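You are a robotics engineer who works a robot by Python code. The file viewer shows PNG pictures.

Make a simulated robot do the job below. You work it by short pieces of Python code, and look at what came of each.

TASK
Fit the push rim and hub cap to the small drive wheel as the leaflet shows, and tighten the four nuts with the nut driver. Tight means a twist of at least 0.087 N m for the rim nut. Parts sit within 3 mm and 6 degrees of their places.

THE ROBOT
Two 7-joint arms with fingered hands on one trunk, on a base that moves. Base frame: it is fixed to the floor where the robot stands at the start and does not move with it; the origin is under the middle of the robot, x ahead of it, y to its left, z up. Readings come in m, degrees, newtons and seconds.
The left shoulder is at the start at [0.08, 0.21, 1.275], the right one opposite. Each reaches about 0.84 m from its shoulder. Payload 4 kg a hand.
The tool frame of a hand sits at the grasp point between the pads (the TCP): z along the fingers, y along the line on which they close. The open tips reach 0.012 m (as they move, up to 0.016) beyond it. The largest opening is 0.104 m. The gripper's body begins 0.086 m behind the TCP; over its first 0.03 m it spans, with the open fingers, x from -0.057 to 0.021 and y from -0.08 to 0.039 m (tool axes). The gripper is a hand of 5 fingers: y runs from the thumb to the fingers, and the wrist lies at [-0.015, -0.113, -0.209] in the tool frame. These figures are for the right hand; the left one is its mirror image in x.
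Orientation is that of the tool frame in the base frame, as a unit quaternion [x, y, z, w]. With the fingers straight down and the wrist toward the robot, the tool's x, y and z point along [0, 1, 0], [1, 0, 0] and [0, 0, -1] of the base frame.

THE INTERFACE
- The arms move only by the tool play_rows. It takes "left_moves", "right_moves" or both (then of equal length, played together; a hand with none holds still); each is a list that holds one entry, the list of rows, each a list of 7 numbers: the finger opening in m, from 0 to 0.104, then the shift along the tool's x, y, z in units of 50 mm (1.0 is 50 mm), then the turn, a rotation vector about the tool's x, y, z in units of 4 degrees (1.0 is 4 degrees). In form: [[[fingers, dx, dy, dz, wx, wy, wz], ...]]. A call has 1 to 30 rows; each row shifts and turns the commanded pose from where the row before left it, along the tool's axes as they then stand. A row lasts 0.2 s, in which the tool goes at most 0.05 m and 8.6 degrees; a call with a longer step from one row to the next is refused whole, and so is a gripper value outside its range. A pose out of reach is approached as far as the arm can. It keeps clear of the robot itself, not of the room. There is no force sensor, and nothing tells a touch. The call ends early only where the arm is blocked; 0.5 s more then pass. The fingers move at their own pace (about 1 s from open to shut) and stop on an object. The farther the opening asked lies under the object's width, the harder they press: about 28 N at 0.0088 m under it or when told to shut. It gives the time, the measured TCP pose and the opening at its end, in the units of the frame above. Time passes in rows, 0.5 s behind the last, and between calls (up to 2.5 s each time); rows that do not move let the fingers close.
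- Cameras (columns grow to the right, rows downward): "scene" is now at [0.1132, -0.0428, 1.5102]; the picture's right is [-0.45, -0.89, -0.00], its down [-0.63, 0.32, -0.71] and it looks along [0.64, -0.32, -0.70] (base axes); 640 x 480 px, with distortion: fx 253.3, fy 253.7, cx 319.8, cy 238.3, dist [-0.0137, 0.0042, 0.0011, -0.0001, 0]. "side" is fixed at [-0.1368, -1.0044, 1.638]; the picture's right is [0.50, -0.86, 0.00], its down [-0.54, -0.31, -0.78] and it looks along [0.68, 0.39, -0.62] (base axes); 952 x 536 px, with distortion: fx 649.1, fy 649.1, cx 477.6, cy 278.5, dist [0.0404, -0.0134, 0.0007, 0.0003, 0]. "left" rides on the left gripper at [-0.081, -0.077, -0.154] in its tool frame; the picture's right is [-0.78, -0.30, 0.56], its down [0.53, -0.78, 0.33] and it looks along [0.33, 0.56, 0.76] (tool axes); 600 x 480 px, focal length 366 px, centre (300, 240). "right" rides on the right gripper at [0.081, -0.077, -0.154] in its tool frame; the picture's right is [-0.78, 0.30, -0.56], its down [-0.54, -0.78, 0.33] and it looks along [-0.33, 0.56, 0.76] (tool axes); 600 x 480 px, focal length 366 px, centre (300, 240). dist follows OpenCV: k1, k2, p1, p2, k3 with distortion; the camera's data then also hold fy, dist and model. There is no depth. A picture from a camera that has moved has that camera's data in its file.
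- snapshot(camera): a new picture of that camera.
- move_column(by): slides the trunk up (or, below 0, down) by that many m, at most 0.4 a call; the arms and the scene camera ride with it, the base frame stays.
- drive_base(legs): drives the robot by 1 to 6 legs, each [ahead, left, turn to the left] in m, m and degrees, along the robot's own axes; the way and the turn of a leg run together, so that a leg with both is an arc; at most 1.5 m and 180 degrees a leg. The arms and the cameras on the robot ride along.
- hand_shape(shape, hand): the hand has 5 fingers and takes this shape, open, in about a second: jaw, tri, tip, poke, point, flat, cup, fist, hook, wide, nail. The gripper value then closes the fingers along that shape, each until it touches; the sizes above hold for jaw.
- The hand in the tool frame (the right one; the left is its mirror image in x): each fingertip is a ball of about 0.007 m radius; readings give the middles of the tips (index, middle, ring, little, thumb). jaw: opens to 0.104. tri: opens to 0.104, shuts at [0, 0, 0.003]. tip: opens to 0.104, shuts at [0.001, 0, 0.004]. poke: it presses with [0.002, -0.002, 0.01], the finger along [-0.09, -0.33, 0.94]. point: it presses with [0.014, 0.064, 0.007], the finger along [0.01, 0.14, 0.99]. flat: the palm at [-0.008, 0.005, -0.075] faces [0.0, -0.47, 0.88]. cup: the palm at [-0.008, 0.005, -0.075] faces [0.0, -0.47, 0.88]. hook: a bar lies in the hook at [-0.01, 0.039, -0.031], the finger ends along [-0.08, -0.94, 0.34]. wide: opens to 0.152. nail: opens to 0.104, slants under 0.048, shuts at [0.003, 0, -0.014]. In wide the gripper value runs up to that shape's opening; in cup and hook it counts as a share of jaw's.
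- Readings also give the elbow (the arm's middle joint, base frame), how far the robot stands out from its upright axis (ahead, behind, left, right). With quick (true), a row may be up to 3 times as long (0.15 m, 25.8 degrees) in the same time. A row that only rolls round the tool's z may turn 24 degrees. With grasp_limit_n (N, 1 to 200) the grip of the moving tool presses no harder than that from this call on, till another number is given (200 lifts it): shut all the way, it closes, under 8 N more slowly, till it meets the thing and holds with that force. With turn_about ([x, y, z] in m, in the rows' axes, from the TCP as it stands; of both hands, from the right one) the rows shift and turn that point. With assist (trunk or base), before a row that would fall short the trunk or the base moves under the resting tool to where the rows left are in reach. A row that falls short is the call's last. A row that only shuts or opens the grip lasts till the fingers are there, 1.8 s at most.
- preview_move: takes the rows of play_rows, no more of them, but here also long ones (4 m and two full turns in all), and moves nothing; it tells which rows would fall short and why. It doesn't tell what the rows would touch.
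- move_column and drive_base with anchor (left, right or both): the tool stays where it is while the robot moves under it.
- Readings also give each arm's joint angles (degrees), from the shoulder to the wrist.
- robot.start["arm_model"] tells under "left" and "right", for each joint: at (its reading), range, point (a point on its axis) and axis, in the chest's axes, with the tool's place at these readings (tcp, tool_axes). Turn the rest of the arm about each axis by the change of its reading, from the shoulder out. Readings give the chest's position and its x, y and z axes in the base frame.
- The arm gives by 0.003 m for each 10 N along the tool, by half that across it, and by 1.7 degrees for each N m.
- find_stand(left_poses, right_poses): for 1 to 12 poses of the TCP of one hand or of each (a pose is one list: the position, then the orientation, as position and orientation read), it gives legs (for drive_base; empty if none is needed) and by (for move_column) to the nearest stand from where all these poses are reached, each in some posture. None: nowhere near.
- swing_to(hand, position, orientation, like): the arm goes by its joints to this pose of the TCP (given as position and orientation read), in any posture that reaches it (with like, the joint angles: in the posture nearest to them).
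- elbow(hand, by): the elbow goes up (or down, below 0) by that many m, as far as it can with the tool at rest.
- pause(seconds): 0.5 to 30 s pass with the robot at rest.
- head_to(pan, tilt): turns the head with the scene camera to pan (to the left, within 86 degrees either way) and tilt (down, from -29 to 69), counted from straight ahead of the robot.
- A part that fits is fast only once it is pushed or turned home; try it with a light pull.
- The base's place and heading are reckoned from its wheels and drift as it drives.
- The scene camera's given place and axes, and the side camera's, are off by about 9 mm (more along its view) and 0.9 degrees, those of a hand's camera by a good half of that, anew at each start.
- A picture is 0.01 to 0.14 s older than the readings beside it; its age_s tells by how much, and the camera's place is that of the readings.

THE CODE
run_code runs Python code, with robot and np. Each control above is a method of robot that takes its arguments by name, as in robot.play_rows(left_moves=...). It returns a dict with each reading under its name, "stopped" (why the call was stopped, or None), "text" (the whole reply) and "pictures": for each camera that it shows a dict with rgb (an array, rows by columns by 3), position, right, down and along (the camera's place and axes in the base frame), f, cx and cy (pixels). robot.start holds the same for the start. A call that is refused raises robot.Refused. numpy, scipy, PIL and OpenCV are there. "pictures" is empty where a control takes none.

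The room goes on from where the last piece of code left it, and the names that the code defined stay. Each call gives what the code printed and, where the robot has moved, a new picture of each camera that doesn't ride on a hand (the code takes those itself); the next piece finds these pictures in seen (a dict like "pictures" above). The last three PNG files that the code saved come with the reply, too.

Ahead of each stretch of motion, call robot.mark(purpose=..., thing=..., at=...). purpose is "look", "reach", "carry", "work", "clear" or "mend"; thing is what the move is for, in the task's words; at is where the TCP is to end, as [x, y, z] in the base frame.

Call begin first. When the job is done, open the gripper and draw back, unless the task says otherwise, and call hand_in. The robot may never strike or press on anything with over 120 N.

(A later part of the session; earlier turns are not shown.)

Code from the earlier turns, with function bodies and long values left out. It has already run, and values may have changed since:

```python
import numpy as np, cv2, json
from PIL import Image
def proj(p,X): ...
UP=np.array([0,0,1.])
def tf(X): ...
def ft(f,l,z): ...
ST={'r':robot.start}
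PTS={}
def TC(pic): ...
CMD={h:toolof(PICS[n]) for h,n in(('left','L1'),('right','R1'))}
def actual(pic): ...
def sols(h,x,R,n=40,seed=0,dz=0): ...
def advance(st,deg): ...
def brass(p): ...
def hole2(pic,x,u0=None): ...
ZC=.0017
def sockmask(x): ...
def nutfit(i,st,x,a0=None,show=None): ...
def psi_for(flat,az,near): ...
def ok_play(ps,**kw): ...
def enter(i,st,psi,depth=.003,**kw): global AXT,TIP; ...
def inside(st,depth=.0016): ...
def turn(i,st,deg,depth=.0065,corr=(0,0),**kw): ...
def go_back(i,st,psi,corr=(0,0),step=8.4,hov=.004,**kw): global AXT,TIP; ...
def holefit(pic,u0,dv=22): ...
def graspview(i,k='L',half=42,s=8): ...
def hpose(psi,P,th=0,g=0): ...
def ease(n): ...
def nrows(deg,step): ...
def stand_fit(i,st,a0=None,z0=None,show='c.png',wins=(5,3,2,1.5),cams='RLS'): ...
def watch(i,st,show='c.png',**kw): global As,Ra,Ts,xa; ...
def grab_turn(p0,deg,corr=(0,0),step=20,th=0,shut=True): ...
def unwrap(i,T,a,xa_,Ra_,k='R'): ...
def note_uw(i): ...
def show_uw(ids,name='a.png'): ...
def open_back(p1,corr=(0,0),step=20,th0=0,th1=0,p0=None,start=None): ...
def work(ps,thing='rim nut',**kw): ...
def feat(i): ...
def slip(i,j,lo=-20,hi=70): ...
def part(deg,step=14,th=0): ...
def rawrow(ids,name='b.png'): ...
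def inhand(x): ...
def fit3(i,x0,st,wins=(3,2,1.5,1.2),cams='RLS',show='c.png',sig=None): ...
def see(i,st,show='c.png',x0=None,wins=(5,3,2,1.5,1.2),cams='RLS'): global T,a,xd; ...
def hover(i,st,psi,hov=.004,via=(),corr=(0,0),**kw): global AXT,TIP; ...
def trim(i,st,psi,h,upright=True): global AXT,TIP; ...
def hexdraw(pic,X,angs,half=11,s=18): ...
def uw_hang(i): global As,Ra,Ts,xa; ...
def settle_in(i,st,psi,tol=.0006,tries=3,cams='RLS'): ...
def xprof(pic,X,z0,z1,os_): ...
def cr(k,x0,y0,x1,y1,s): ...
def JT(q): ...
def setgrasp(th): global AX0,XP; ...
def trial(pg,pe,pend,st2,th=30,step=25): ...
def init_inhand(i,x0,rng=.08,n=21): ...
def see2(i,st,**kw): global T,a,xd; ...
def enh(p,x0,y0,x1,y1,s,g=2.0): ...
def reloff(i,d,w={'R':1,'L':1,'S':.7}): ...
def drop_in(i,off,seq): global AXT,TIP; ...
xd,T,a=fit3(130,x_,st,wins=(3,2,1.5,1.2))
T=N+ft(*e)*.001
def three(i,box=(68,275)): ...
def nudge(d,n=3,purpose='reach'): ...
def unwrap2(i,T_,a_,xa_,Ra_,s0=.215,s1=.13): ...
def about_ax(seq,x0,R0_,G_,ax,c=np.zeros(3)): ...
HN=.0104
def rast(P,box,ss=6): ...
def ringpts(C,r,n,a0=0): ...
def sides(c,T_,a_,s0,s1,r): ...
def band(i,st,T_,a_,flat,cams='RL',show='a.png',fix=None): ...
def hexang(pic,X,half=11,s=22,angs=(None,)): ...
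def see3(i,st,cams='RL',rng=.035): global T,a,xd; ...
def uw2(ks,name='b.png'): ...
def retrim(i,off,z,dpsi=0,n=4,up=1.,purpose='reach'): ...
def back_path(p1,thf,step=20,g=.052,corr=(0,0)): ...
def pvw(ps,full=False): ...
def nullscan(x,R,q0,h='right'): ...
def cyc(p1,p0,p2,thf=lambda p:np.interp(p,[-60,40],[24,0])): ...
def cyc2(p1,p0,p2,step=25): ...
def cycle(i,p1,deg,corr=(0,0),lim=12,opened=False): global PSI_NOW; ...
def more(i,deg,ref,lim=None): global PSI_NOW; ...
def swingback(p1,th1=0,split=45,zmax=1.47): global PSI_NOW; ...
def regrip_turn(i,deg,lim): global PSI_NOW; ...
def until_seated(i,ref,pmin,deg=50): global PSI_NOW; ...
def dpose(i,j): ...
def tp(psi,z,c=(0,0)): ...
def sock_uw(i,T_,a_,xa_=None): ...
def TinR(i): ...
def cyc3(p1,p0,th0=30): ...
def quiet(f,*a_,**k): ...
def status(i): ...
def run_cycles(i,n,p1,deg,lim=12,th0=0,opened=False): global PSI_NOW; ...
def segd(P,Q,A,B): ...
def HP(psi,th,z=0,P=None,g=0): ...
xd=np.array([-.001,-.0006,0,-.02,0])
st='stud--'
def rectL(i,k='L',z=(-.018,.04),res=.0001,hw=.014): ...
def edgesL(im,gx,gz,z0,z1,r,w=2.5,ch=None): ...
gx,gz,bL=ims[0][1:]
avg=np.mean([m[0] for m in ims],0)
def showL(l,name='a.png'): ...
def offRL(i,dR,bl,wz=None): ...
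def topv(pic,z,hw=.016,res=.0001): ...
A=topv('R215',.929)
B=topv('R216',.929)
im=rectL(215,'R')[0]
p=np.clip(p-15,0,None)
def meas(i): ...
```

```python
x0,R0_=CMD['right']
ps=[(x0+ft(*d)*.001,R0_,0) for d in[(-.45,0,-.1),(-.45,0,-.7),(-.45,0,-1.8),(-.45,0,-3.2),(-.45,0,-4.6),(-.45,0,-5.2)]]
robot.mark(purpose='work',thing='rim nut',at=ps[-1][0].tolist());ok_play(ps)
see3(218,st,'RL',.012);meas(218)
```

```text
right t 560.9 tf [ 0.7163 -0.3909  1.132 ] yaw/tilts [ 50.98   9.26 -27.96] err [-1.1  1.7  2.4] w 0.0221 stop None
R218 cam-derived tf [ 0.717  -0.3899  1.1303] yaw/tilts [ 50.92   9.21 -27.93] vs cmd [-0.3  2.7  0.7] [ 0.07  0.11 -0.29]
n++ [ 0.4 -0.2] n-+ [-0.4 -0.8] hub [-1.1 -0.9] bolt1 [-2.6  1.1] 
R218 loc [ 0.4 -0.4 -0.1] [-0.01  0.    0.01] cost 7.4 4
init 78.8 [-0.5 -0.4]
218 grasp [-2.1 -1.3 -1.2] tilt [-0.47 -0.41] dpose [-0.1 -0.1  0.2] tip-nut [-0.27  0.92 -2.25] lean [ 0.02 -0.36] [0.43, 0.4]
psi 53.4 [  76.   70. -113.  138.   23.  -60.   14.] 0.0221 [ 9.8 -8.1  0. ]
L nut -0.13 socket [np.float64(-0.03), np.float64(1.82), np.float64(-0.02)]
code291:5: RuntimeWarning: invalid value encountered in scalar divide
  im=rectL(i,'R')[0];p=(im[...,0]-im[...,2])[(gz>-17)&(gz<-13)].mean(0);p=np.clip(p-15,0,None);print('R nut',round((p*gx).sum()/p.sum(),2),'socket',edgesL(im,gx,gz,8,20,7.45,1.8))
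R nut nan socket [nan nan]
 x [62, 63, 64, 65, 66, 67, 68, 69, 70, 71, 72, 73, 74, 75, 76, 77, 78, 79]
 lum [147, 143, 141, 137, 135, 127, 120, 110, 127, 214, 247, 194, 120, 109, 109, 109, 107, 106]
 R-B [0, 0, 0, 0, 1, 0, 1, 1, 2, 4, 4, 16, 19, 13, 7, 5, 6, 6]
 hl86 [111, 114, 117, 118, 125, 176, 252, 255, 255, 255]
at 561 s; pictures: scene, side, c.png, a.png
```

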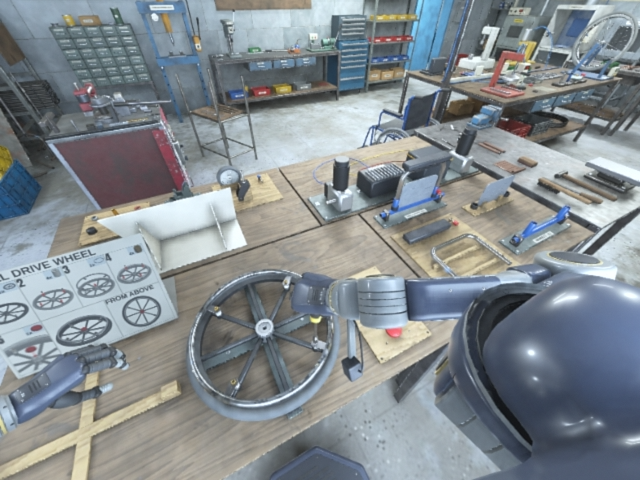

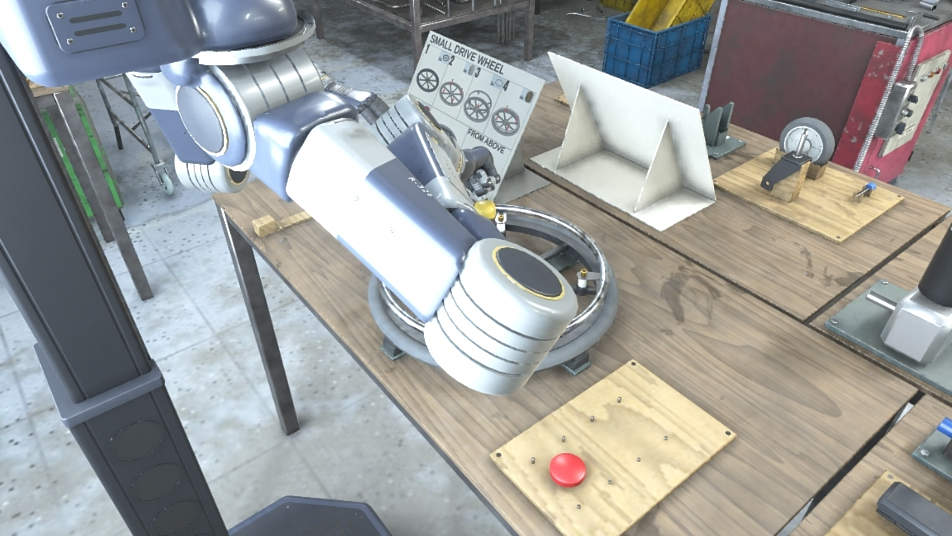

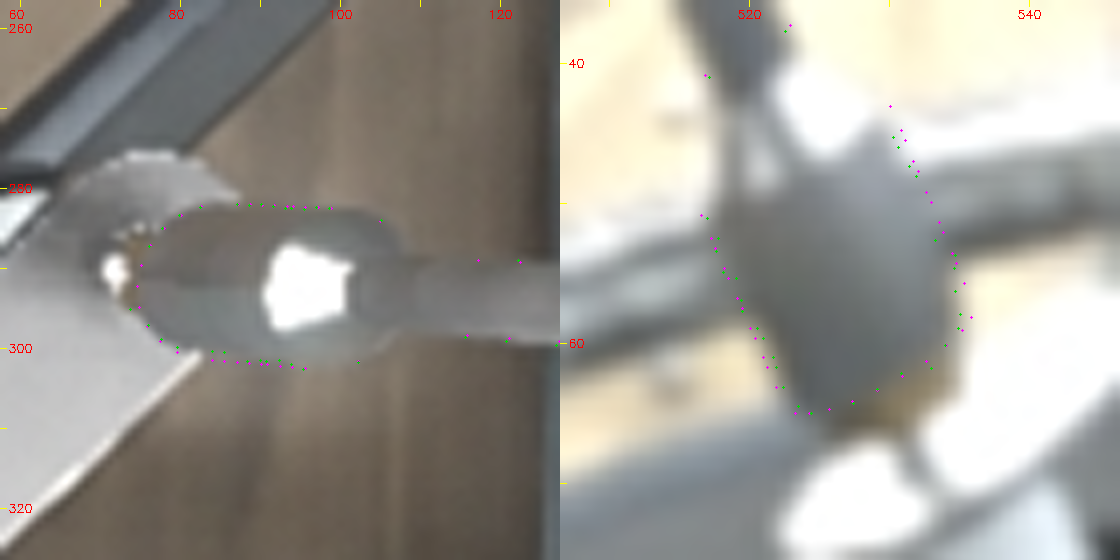

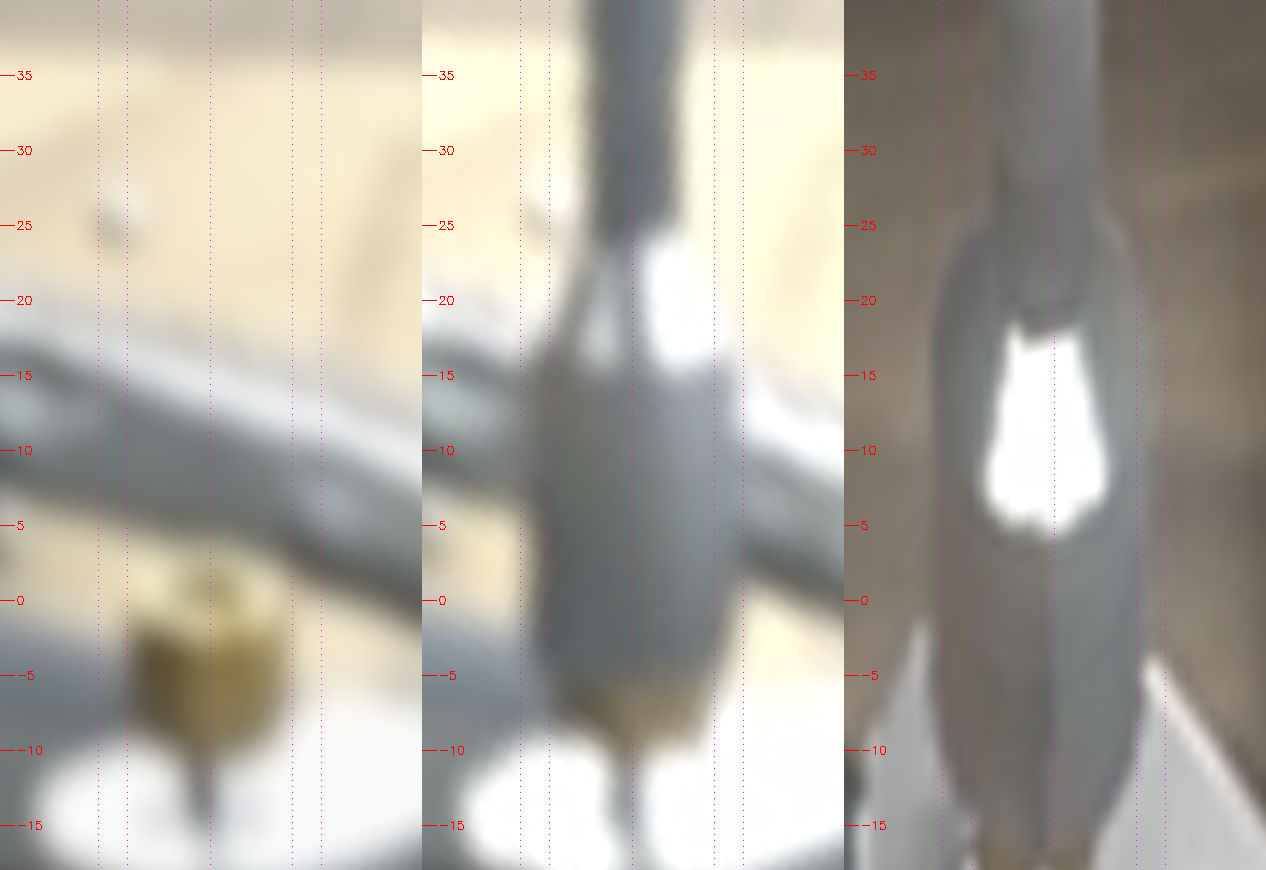

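```python
N=PTS['n--'].copy();TIP,AXT=inhand(xd);Ra_=actual('R218')[1];T0=np.r_[N[:2],T[2]];CMD['right']=(T0-Ra_@TIP,Ra_);print(T[2])
z0=T[2];ps=[tp(53.4,z0-.002),tp(53.4,z0-.005),tp(51,.929)]+[tp(51-96*k,.929-.001*k) for k in ease(nrows(96,16))]
print(len(ps),pvw(ps));work(ps)
advance(st,95);PSI_NOW=-45
see3(219,st,'RL',.02);print(T[2],np.round(tf(np.array(ST['r']['right_elbow'])),2));showL([avg,rectL(219)[0],rectL(219,'S')[0]])
```

```text
0.9365336017805798
11 every row is in reach
right t 564.9 tf [ 0.7188 -0.3893  1.1245] yaw/tilts [-47.18   9.62 -28.17] err [-2.2  2.5  2.7] w 0.0221 stop None
R219 cam-derived tf [ 0.7189 -0.3881  1.1235] yaw/tilts [-47.18   9.59 -28.16] vs cmd [-2.   3.7  1.7] [-0.03  0.09  0.34]

init 101.4 [-0.2  0.3]
219 grasp [-2.2 -1.  -1.3] tilt [-0.48  0.51] dpose [-0.  -0.2 -0.2] tip-nut [ 0.01  0.73 -8.96] lean [-0.58  0.71] [0.47, 0.49]
psi -44.7 [ -62.   28.   37.  101.  -73. -116.   25.] 0.0221 [11.1 -8.1  0.7]
0.9295567424694161 [ 0.46 -0.31  1.13]
at 565 s; pictures: scene, side, c.png, a.png
```

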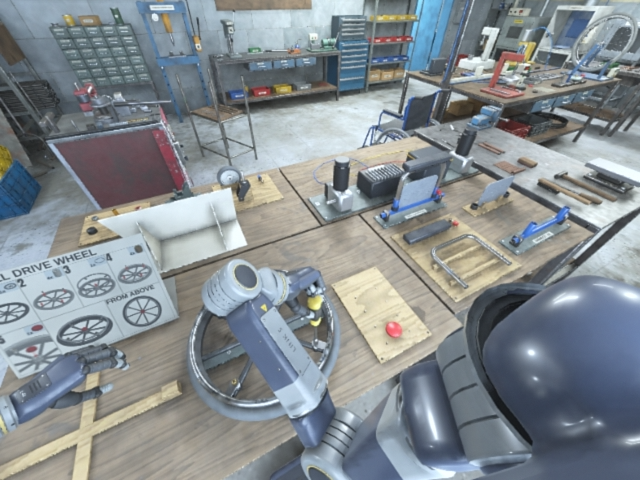

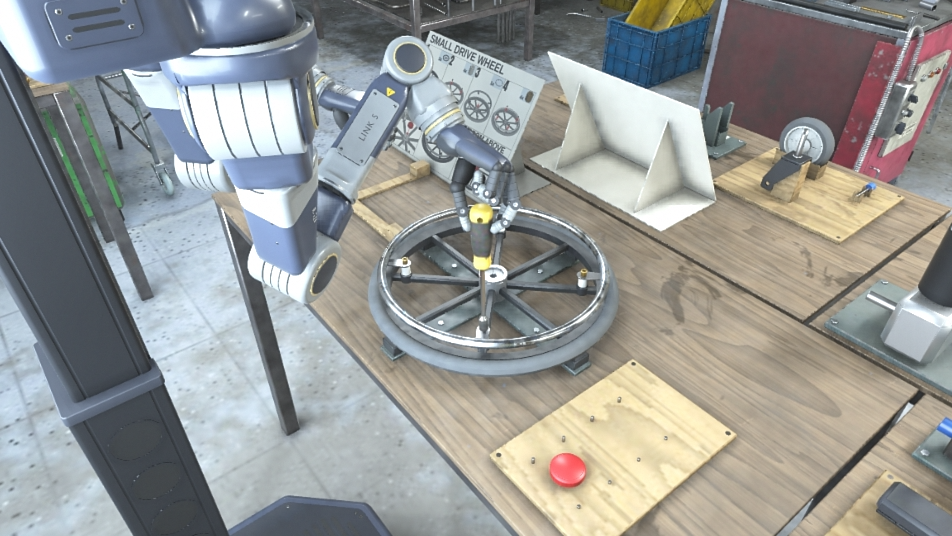

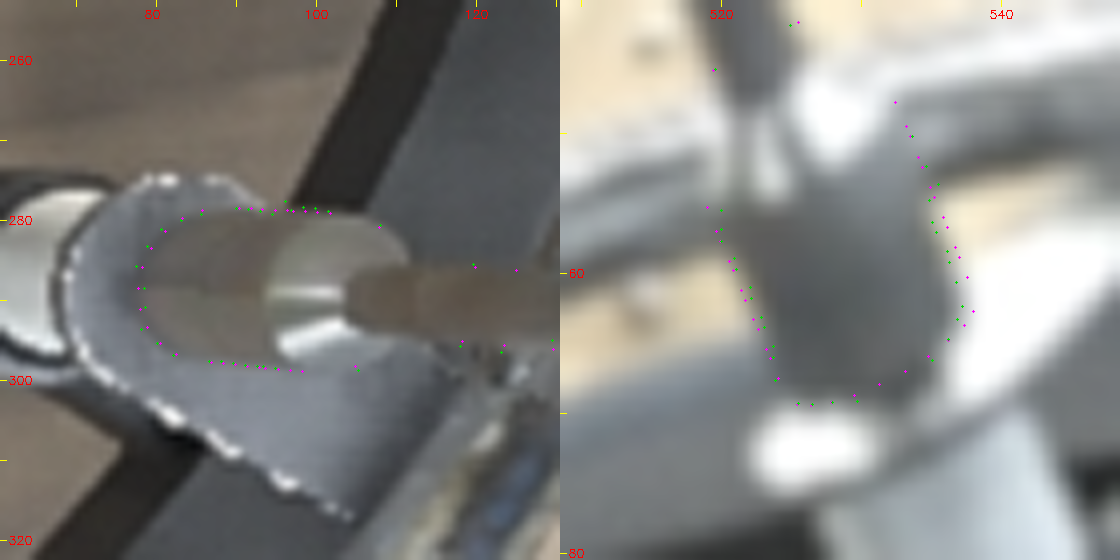

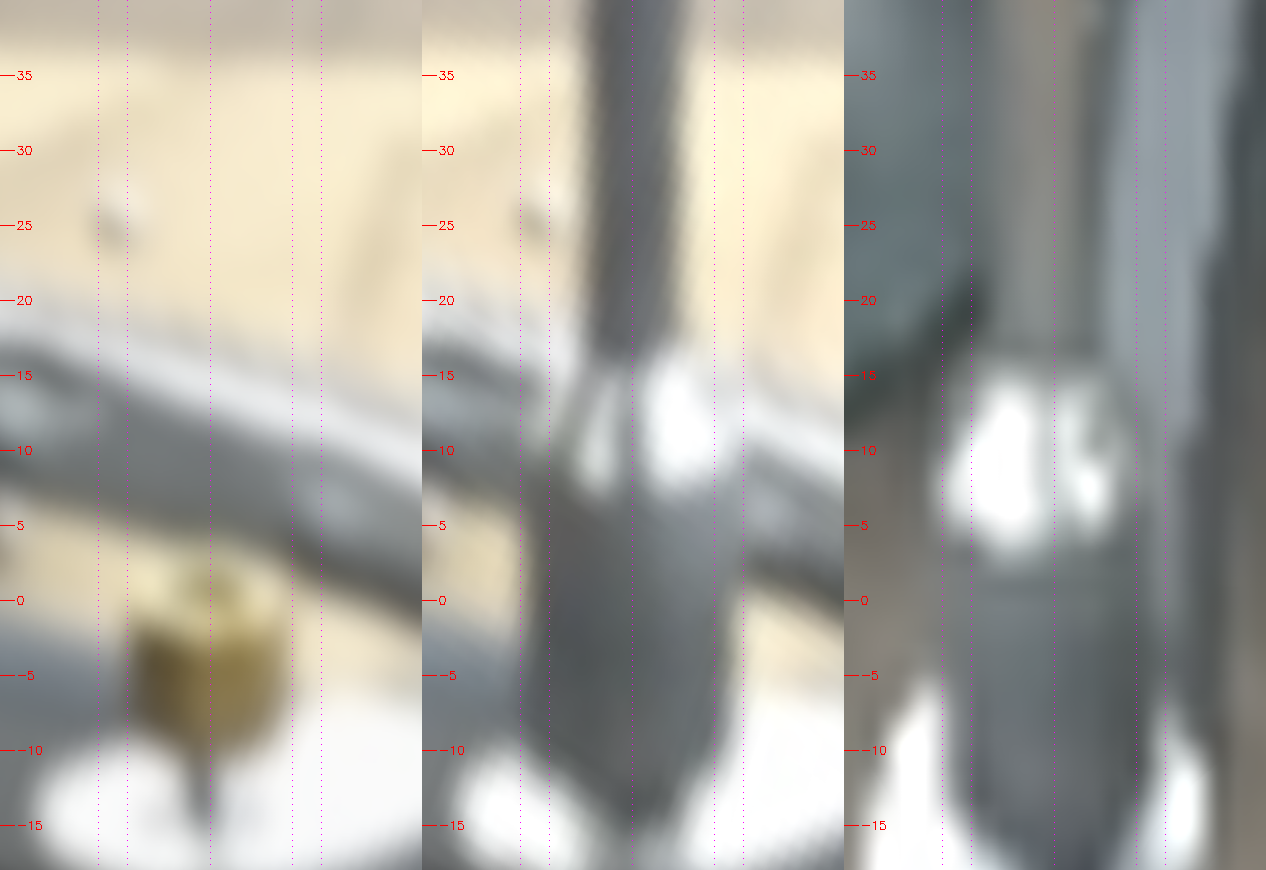

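```python
As=np.array([0,0,1.]);Ts=np.r_[N[:2],.928];SG=.197
xa,Ra=actual('R219');CMD['right']=(xa,Ra)
thf=lambda p:30*np.clip(1-(p-40)/80,0,1)
for p1,p2 in((170,-20),(190,-30),(200,-45)):
    ps=back_path(p1,thf,24);ps+=[hpose(p,Ts+UP*SG,0) for p in np.linspace(p1,p2,8)]+[hpose(p,Ts+UP*SG,0) for p in np.linspace(p2,p1,8)]
    print(p1,p2,len(ps),pvw(ps[:30],True)[:600])
for psi in(-45,-20,0,20,50,80,110,140,170,200):
    x,R,_=hpose(psi,Ts+UP*SG,0);S_=[s for s in sols('right',x,R,16) if s[0][5]<0 and s[0][2]<0]
    if S_:
        q0,e0,out=nullscan(x,R,S_[0][0]);L=out[0][::-1]+[(q0,e0)]+out[1];print(psi,'from',np.round(L[0][0]),np.round(L[0][1],2),'to',np.round(L[-1][0]),np.round(L[-1][1],2))
```

```text
170 -20 27 every row is in reach
190 -30 28 every row is in reach
200 -45 28 right hand would fall short: row 24 (row 24: the arm would meet the robot's body; short by 0.0 m and 25.0 degrees; another posture of the arm reaches the last pose; with assist the robot looks for a place from which the rows are in reach)
-45 from [ 105.  -18. -125.  124.  -50. -106.   37.] [ 0.42 -0.34  1.12] to [ 87. -65. -83. 124. -75. -63.  15.] [ 0.39 -0.15  1.28]
-20 from [  23.  124. -139.  131.   49.  -57.  143.] [ 0.63 -0.53  1.59] to [ -65.    7.   50.  131.  -25. -102.   21.] [ 0.41 -0.4   1.11]
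0 from [  35.  123. -138.  133.   31.  -46.  129.] [ 0.61 -0.58  1.58] to [-73.   8.  70. 133.  -8. -98.  -3.] [ 0.41 -0.39  1.11]
20 from [  46.  123. -138.  131.   16.  -28.  116.] [ 0.58 -0.61  1.58] to [ -69.   28.   85.  131.   -3. -104.  -45.] [ 0.45 -0.29  1.14]
50 from [  54.  121. -135.  122.  162.   -1.  -62.] [ 0.55 -0.64  1.57] to [  -4.   14.   20.  122.   32. -115.  -48.] [ 0.47 -0.42  1.11]
80 from [  56.  115. -129.  109.  161.  -29.  -87.] [ 0.56 -0.66  1.54] to [  44.   26.  -35.  109.   60. -115.  -57.] [ 0.49 -0.52  1.13]
110 from [  46.  113. -130.   97.  162.  -52. -108.] [ 0.59 -0.63  1.53] to [  48.   42.  -53.   97.   79. -115.  -74.] [ 0.53 -0.58  1.17]
140 from [  33.  113. -136.   88.  162.  -68. -129.] [ 0.64 -0.58  1.54] to [  45.   57.  -68.   88.   94. -115.  -95.] [ 0.58 -0.61  1.24]
170 from [  18.  116. -147.   83.  161.  -77. -151.] [ 0.66 -0.52  1.55] to [  38.   73.  -85.   83.  104. -113. -119.] [ 0.63 -0.62  1.31]
200 from [  12.  116. -144.   84.  146.  -82. -164.] [ 0.67 -0.49  1.55] to [  31.   82.  -96.   84.  105. -114. -142.] [ 0.66 -0.59  1.37]
at 565 s; pictures: scene, side
```

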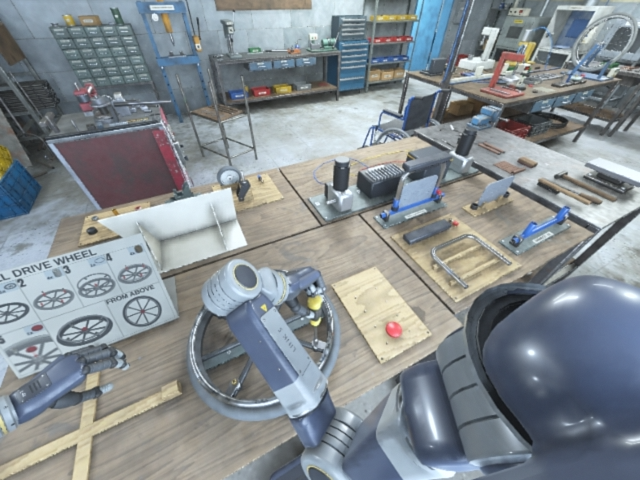

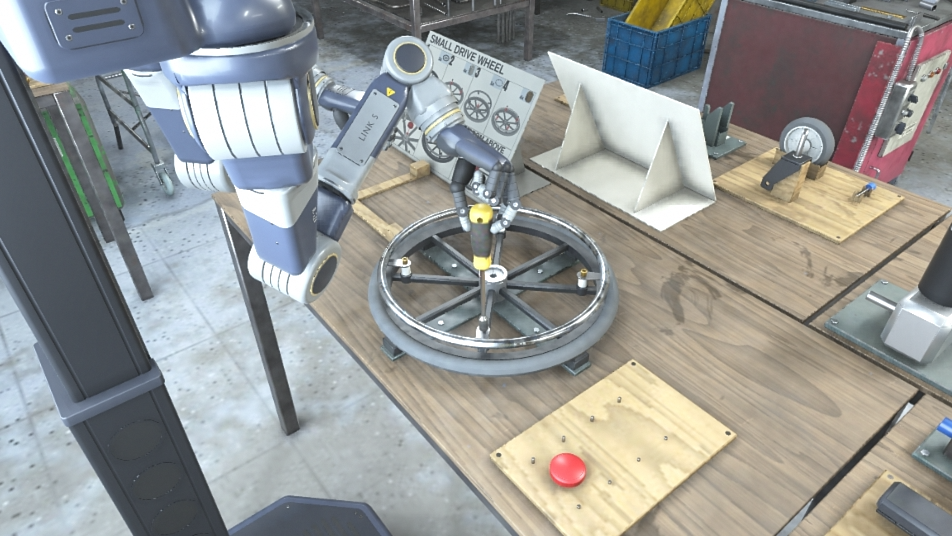

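```python
CMD['right']=(xa,Ra);Ts=np.r_[N[:2],.928]
ps=[(xa,Ra,.05)]+back_path(190,thf,17)
work(ps);PSI_NOW=190
watch(220,st);note_uw(220);status(220);print(np.round(ST['r']['right_joint angles']))
```

```text
right t 571.2 tf [ 0.7195 -0.3943  1.1245] yaw/tilts [-170.05   -0.04    0.16] err [ 1.6 -1.3 -0.5] w 0.0515 stop None
R220 cam-derived tf [ 0.7194 -0.3941  1.1244] yaw/tilts [-169.95    0.03    0.18] vs cmd [ 1.5 -1.1 -0.6] [-0.17 -0.06  0.05]

220 foot [-0.2 -0.4  1. ] z 929.0 lean [-0.14  0.2 ] dpose [ 0.3 -0.9  0.4] [0.54, 0.47, 0.5] handle in tool [-3.2  1.3 -1.1]
220 turned 95 psi -169.9 foot z 929.0 lean [-0.1  0.2] handle [-3.2  1.3 -1.1] tips [ 9.7 -7.8  0.7] w 0.0515 elb [ 0.65 -0.61  1.34] j4 84.0
[  33.   78.  -91.   84.  104. -115. -133.]
at 571 s; pictures: scene, side, c.png
```

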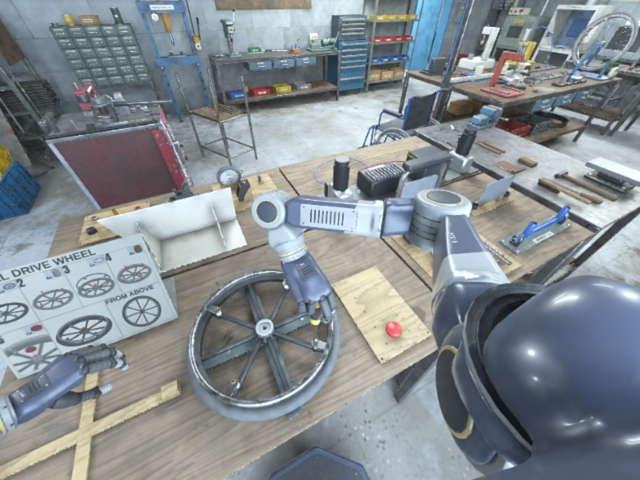

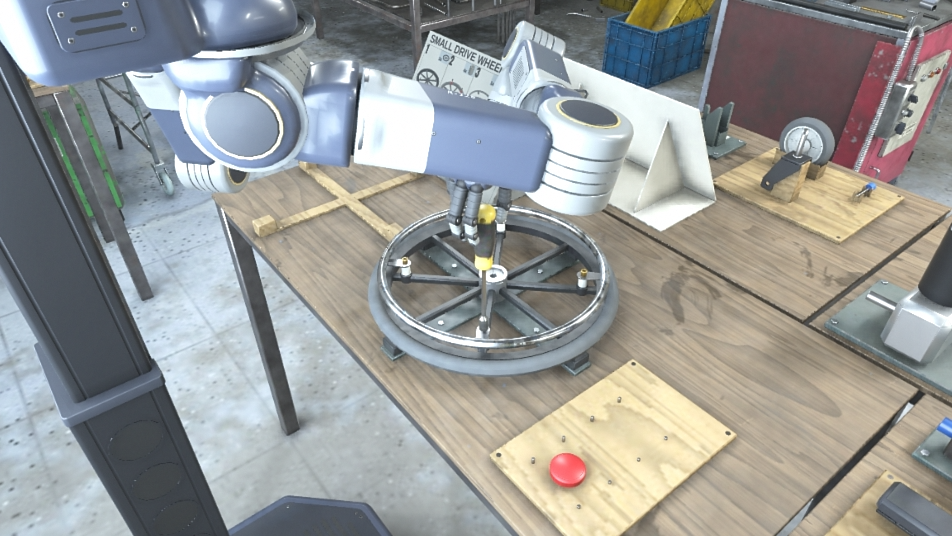

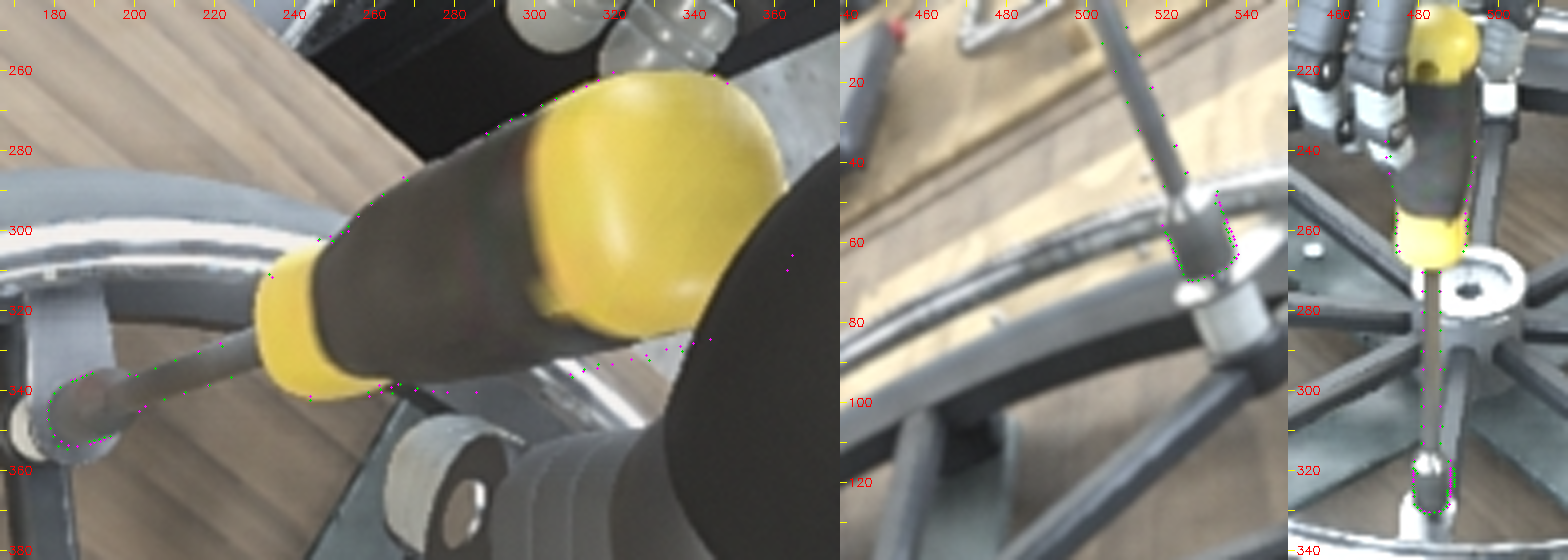

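```python
work(grab_turn(190,205,step=18),grasp_limit_n=12);advance(st,202);PSI_NOW=-15
watch(221,st);note_uw(221);status(221);print(np.round(ST['r']['right_joint angles']));show_uw([220,221])
```

```text
right t 575.3 tf [ 0.718  -0.3909  1.1244] yaw/tilts [-15.5   -0.26   0.39] err [-1.2  1.6 -1.6] w 0.0239 stop None
R221 cam-derived tf [ 0.7179 -0.392   1.1249] yaw/tilts [-15.53  -0.3    0.24] vs cmd [-1.3  0.5 -1. ] [ 0.16 -0.36 -0.53]
n+- [1.2 0.1] hub [1.5 0.5] 
R221 loc [ 0.3  1.  -0.3] [ 0.03 -0.    0.01] cost 1.0 2
221 foot [-0.1 -0.3 -0.9] z 928.1 lean [-0.37  0.89] dpose [-0.1 -0.4  0.2] [0.38, 0.59, 0.38] handle in tool [ 1.4 -1.  -0.4]
221 turned 297 psi -15.5 foot z 928.1 lean [-0.4  0.9] handle [ 1.4 -1.  -0.4] tips [ 8.8 -9.3  0.5] w 0.0239 elb [ 0.55 -0.67  1.28] j4 132.8
[  57.   64. -102.  133.   26.  -98.   87.]
at 575 s; pictures: scene, side, c.png, a.png
```

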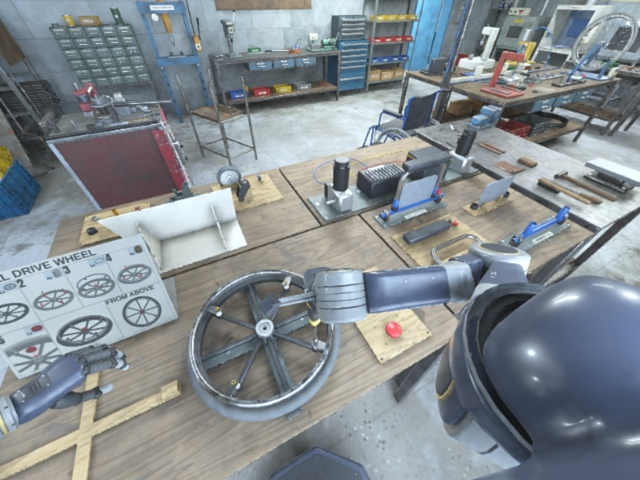

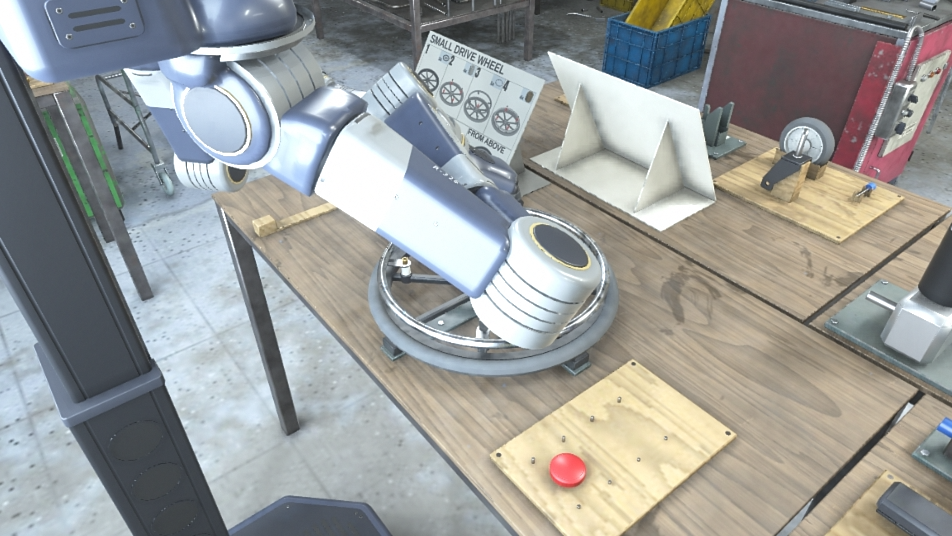

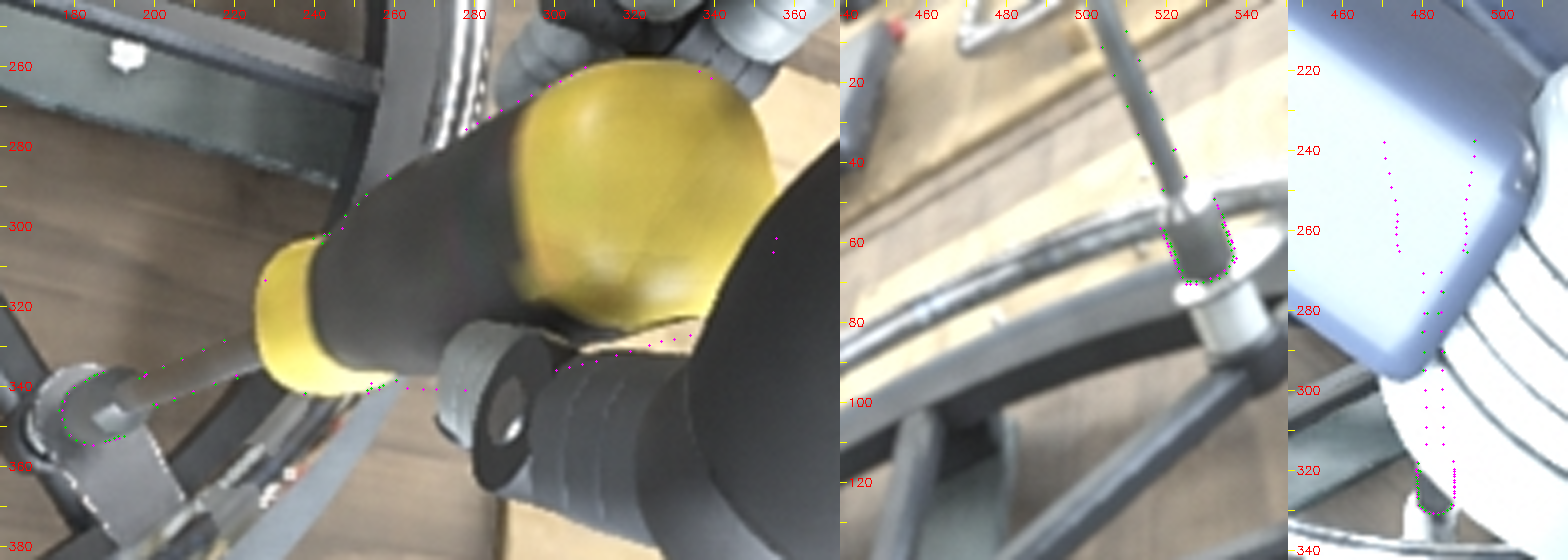

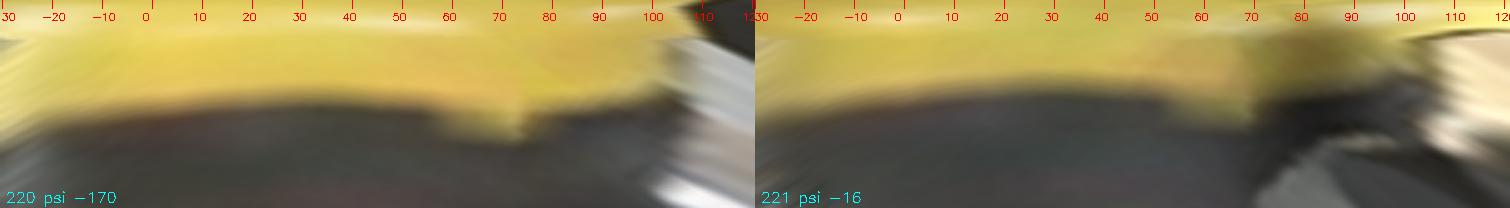

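```python
nx=run_cycles(222,3,190,205,lim=12);print(nx)
```

```text
222 turned 297 psi -169.9 foot z 928.8 lean [-0.4  0.1] handle [-2.6  0.2 -3.3] tips [ 9.  -8.2  0.4] w 0.0511 elb [ 0.66 -0.6   1.41] j4 83.5
223 turned 499 psi -15.0 foot z 928.3 lean [0.9 0.1] handle [-1.1  1.7  3.8] tips [ 9.5 -8.6  0.1] w 0.0215 elb [ 0.56 -0.67  1.29] j4 132.7
224 turned 499 psi -169.8 foot z 927.8 lean [-0.2  0.3] handle [-3.  -0.9 -1. ] tips [ 8.3 -8.6  0. ] w 0.0512 elb [ 0.66 -0.6   1.4 ] j4 84.4
225 turned 701 psi -15.3 foot z 927.5 lean [-0.3 -0. ] handle [-0.5 -1.1  0.6] tips [ 9.1 -9.   0. ] w 0.0233 elb [ 0.57 -0.67  1.31] j4 132.6
226 turned 701 psi -169.7 foot z 927.2 lean [-0.3  0.2] handle [-1.6  1.5  2.6] tips [ 9.4 -8.   0.2] w 0.0512 elb [ 0.66 -0.6   1.41] j4 83.8
227 turned 903 psi -15.1 foot z 927.5 lean [0.2 0. ] handle [-0.9  1.5 -2.5] tips [ 8.9 -8.6  0.3] w 0.0254 elb [ 0.55 -0.67  1.28] j4 132.3
228
at 602 s; pictures: scene, side, c.png, a.png
```

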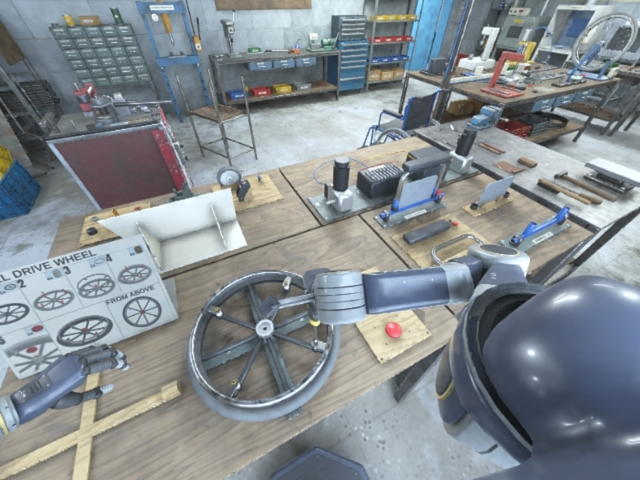

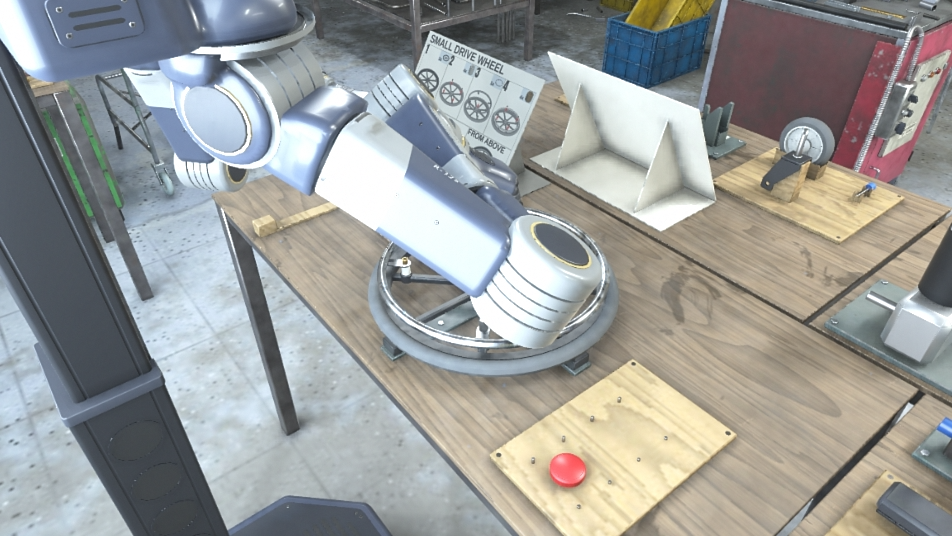

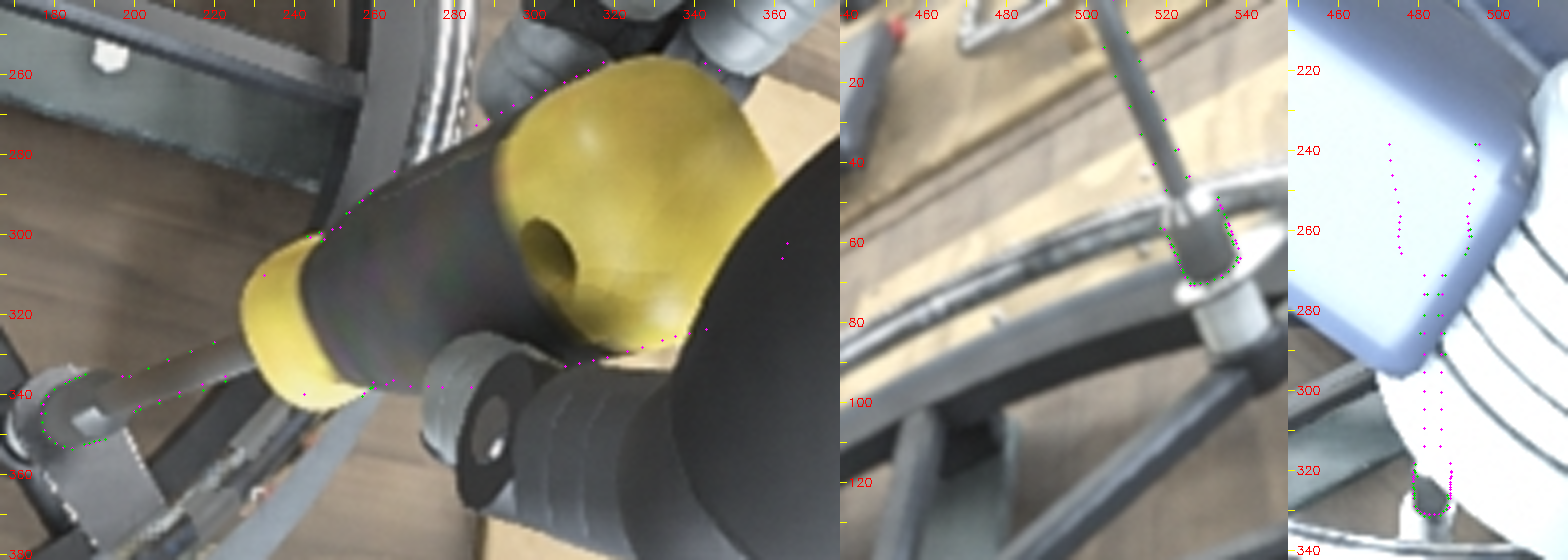

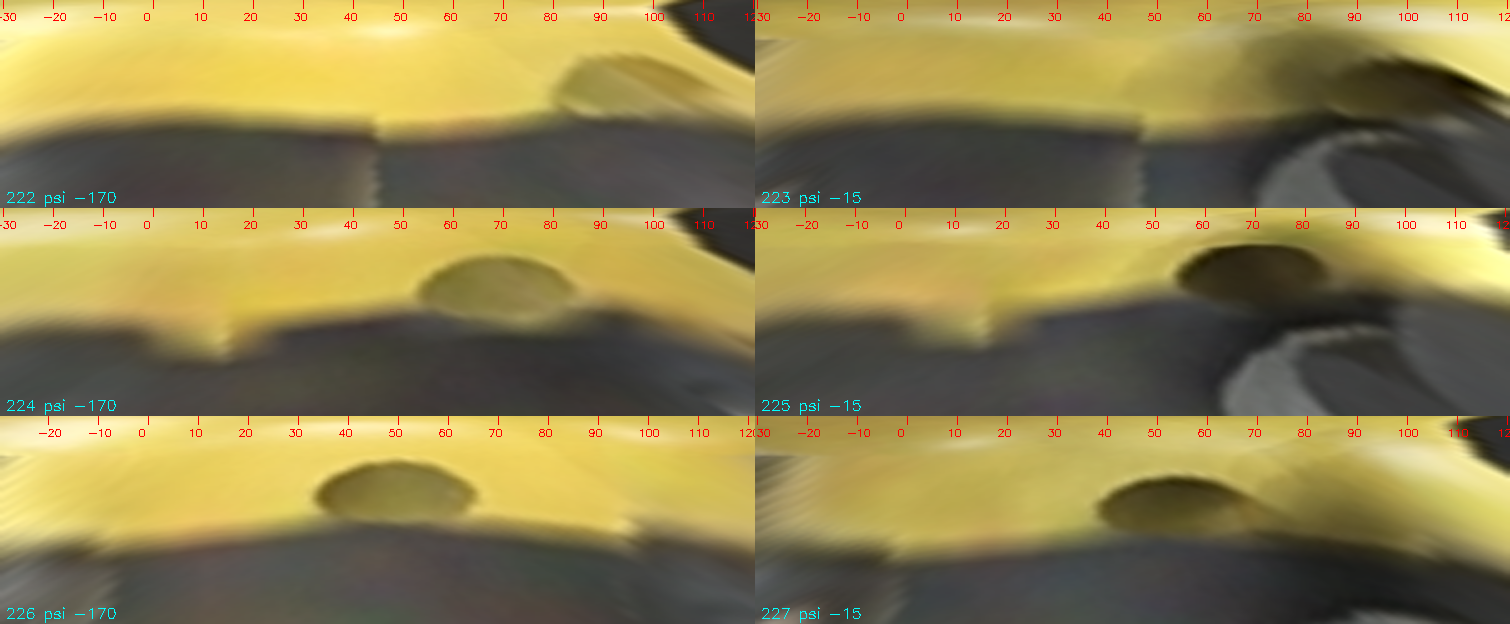

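```python
nx=run_cycles(228,3,190,205,lim=12);print(nx)
```

```text
228 turned 903 psi -169.8 foot z 927.5 lean [-0.3  0.1] handle [-2.   1.6 -0.6] tips [ 9.  -8.2 -0.4] w 0.0513 elb [ 0.66 -0.6   1.4 ] j4 83.9
229 turned 1105 psi -15.1 foot z 926.9 lean [ 0.1 -0.1] handle [-0.7  0.   0.8] tips [ 9.8 -8.5 -1.1] w 0.0254 elb [ 0.55 -0.67  1.29] j4 132.8
230 turned 1105 psi -169.7 foot z 926.4 lean [-0.4  0.2] handle [-0.  -1.6  1.1] tips [ 9.6 -9.   0.5] w 0.0514 elb [ 0.66 -0.6   1.4 ] j4 84.0
231 turned 1307 psi -15.2 foot z 927.2 lean [ 0.4 -1.3] handle [-3.7 -0.5 -1.2] tips [ 8.1 -9.1  0. ] w 0.0263 elb [ 0.54 -0.67  1.26] j4 132.1
232 turned 1307 psi -170.0 foot z 926.7 lean [-0.3  0.3] handle [-2.3  1.5  1.7] tips [ 9.  -9.  -0.6] w 0.0515 elb [ 0.66 -0.6   1.41] j4 83.6
233 turned 1509 psi -15.2 foot z 926.7 lean [ 0.  -0.4] handle [-2.2  2.2 -1. ] tips [ 8.2 -9.4  0. ] w 0.0253 elb [ 0.55 -0.67  1.28] j4 132.9
234
at 629 s; pictures: scene, side, c.png, a.png
```

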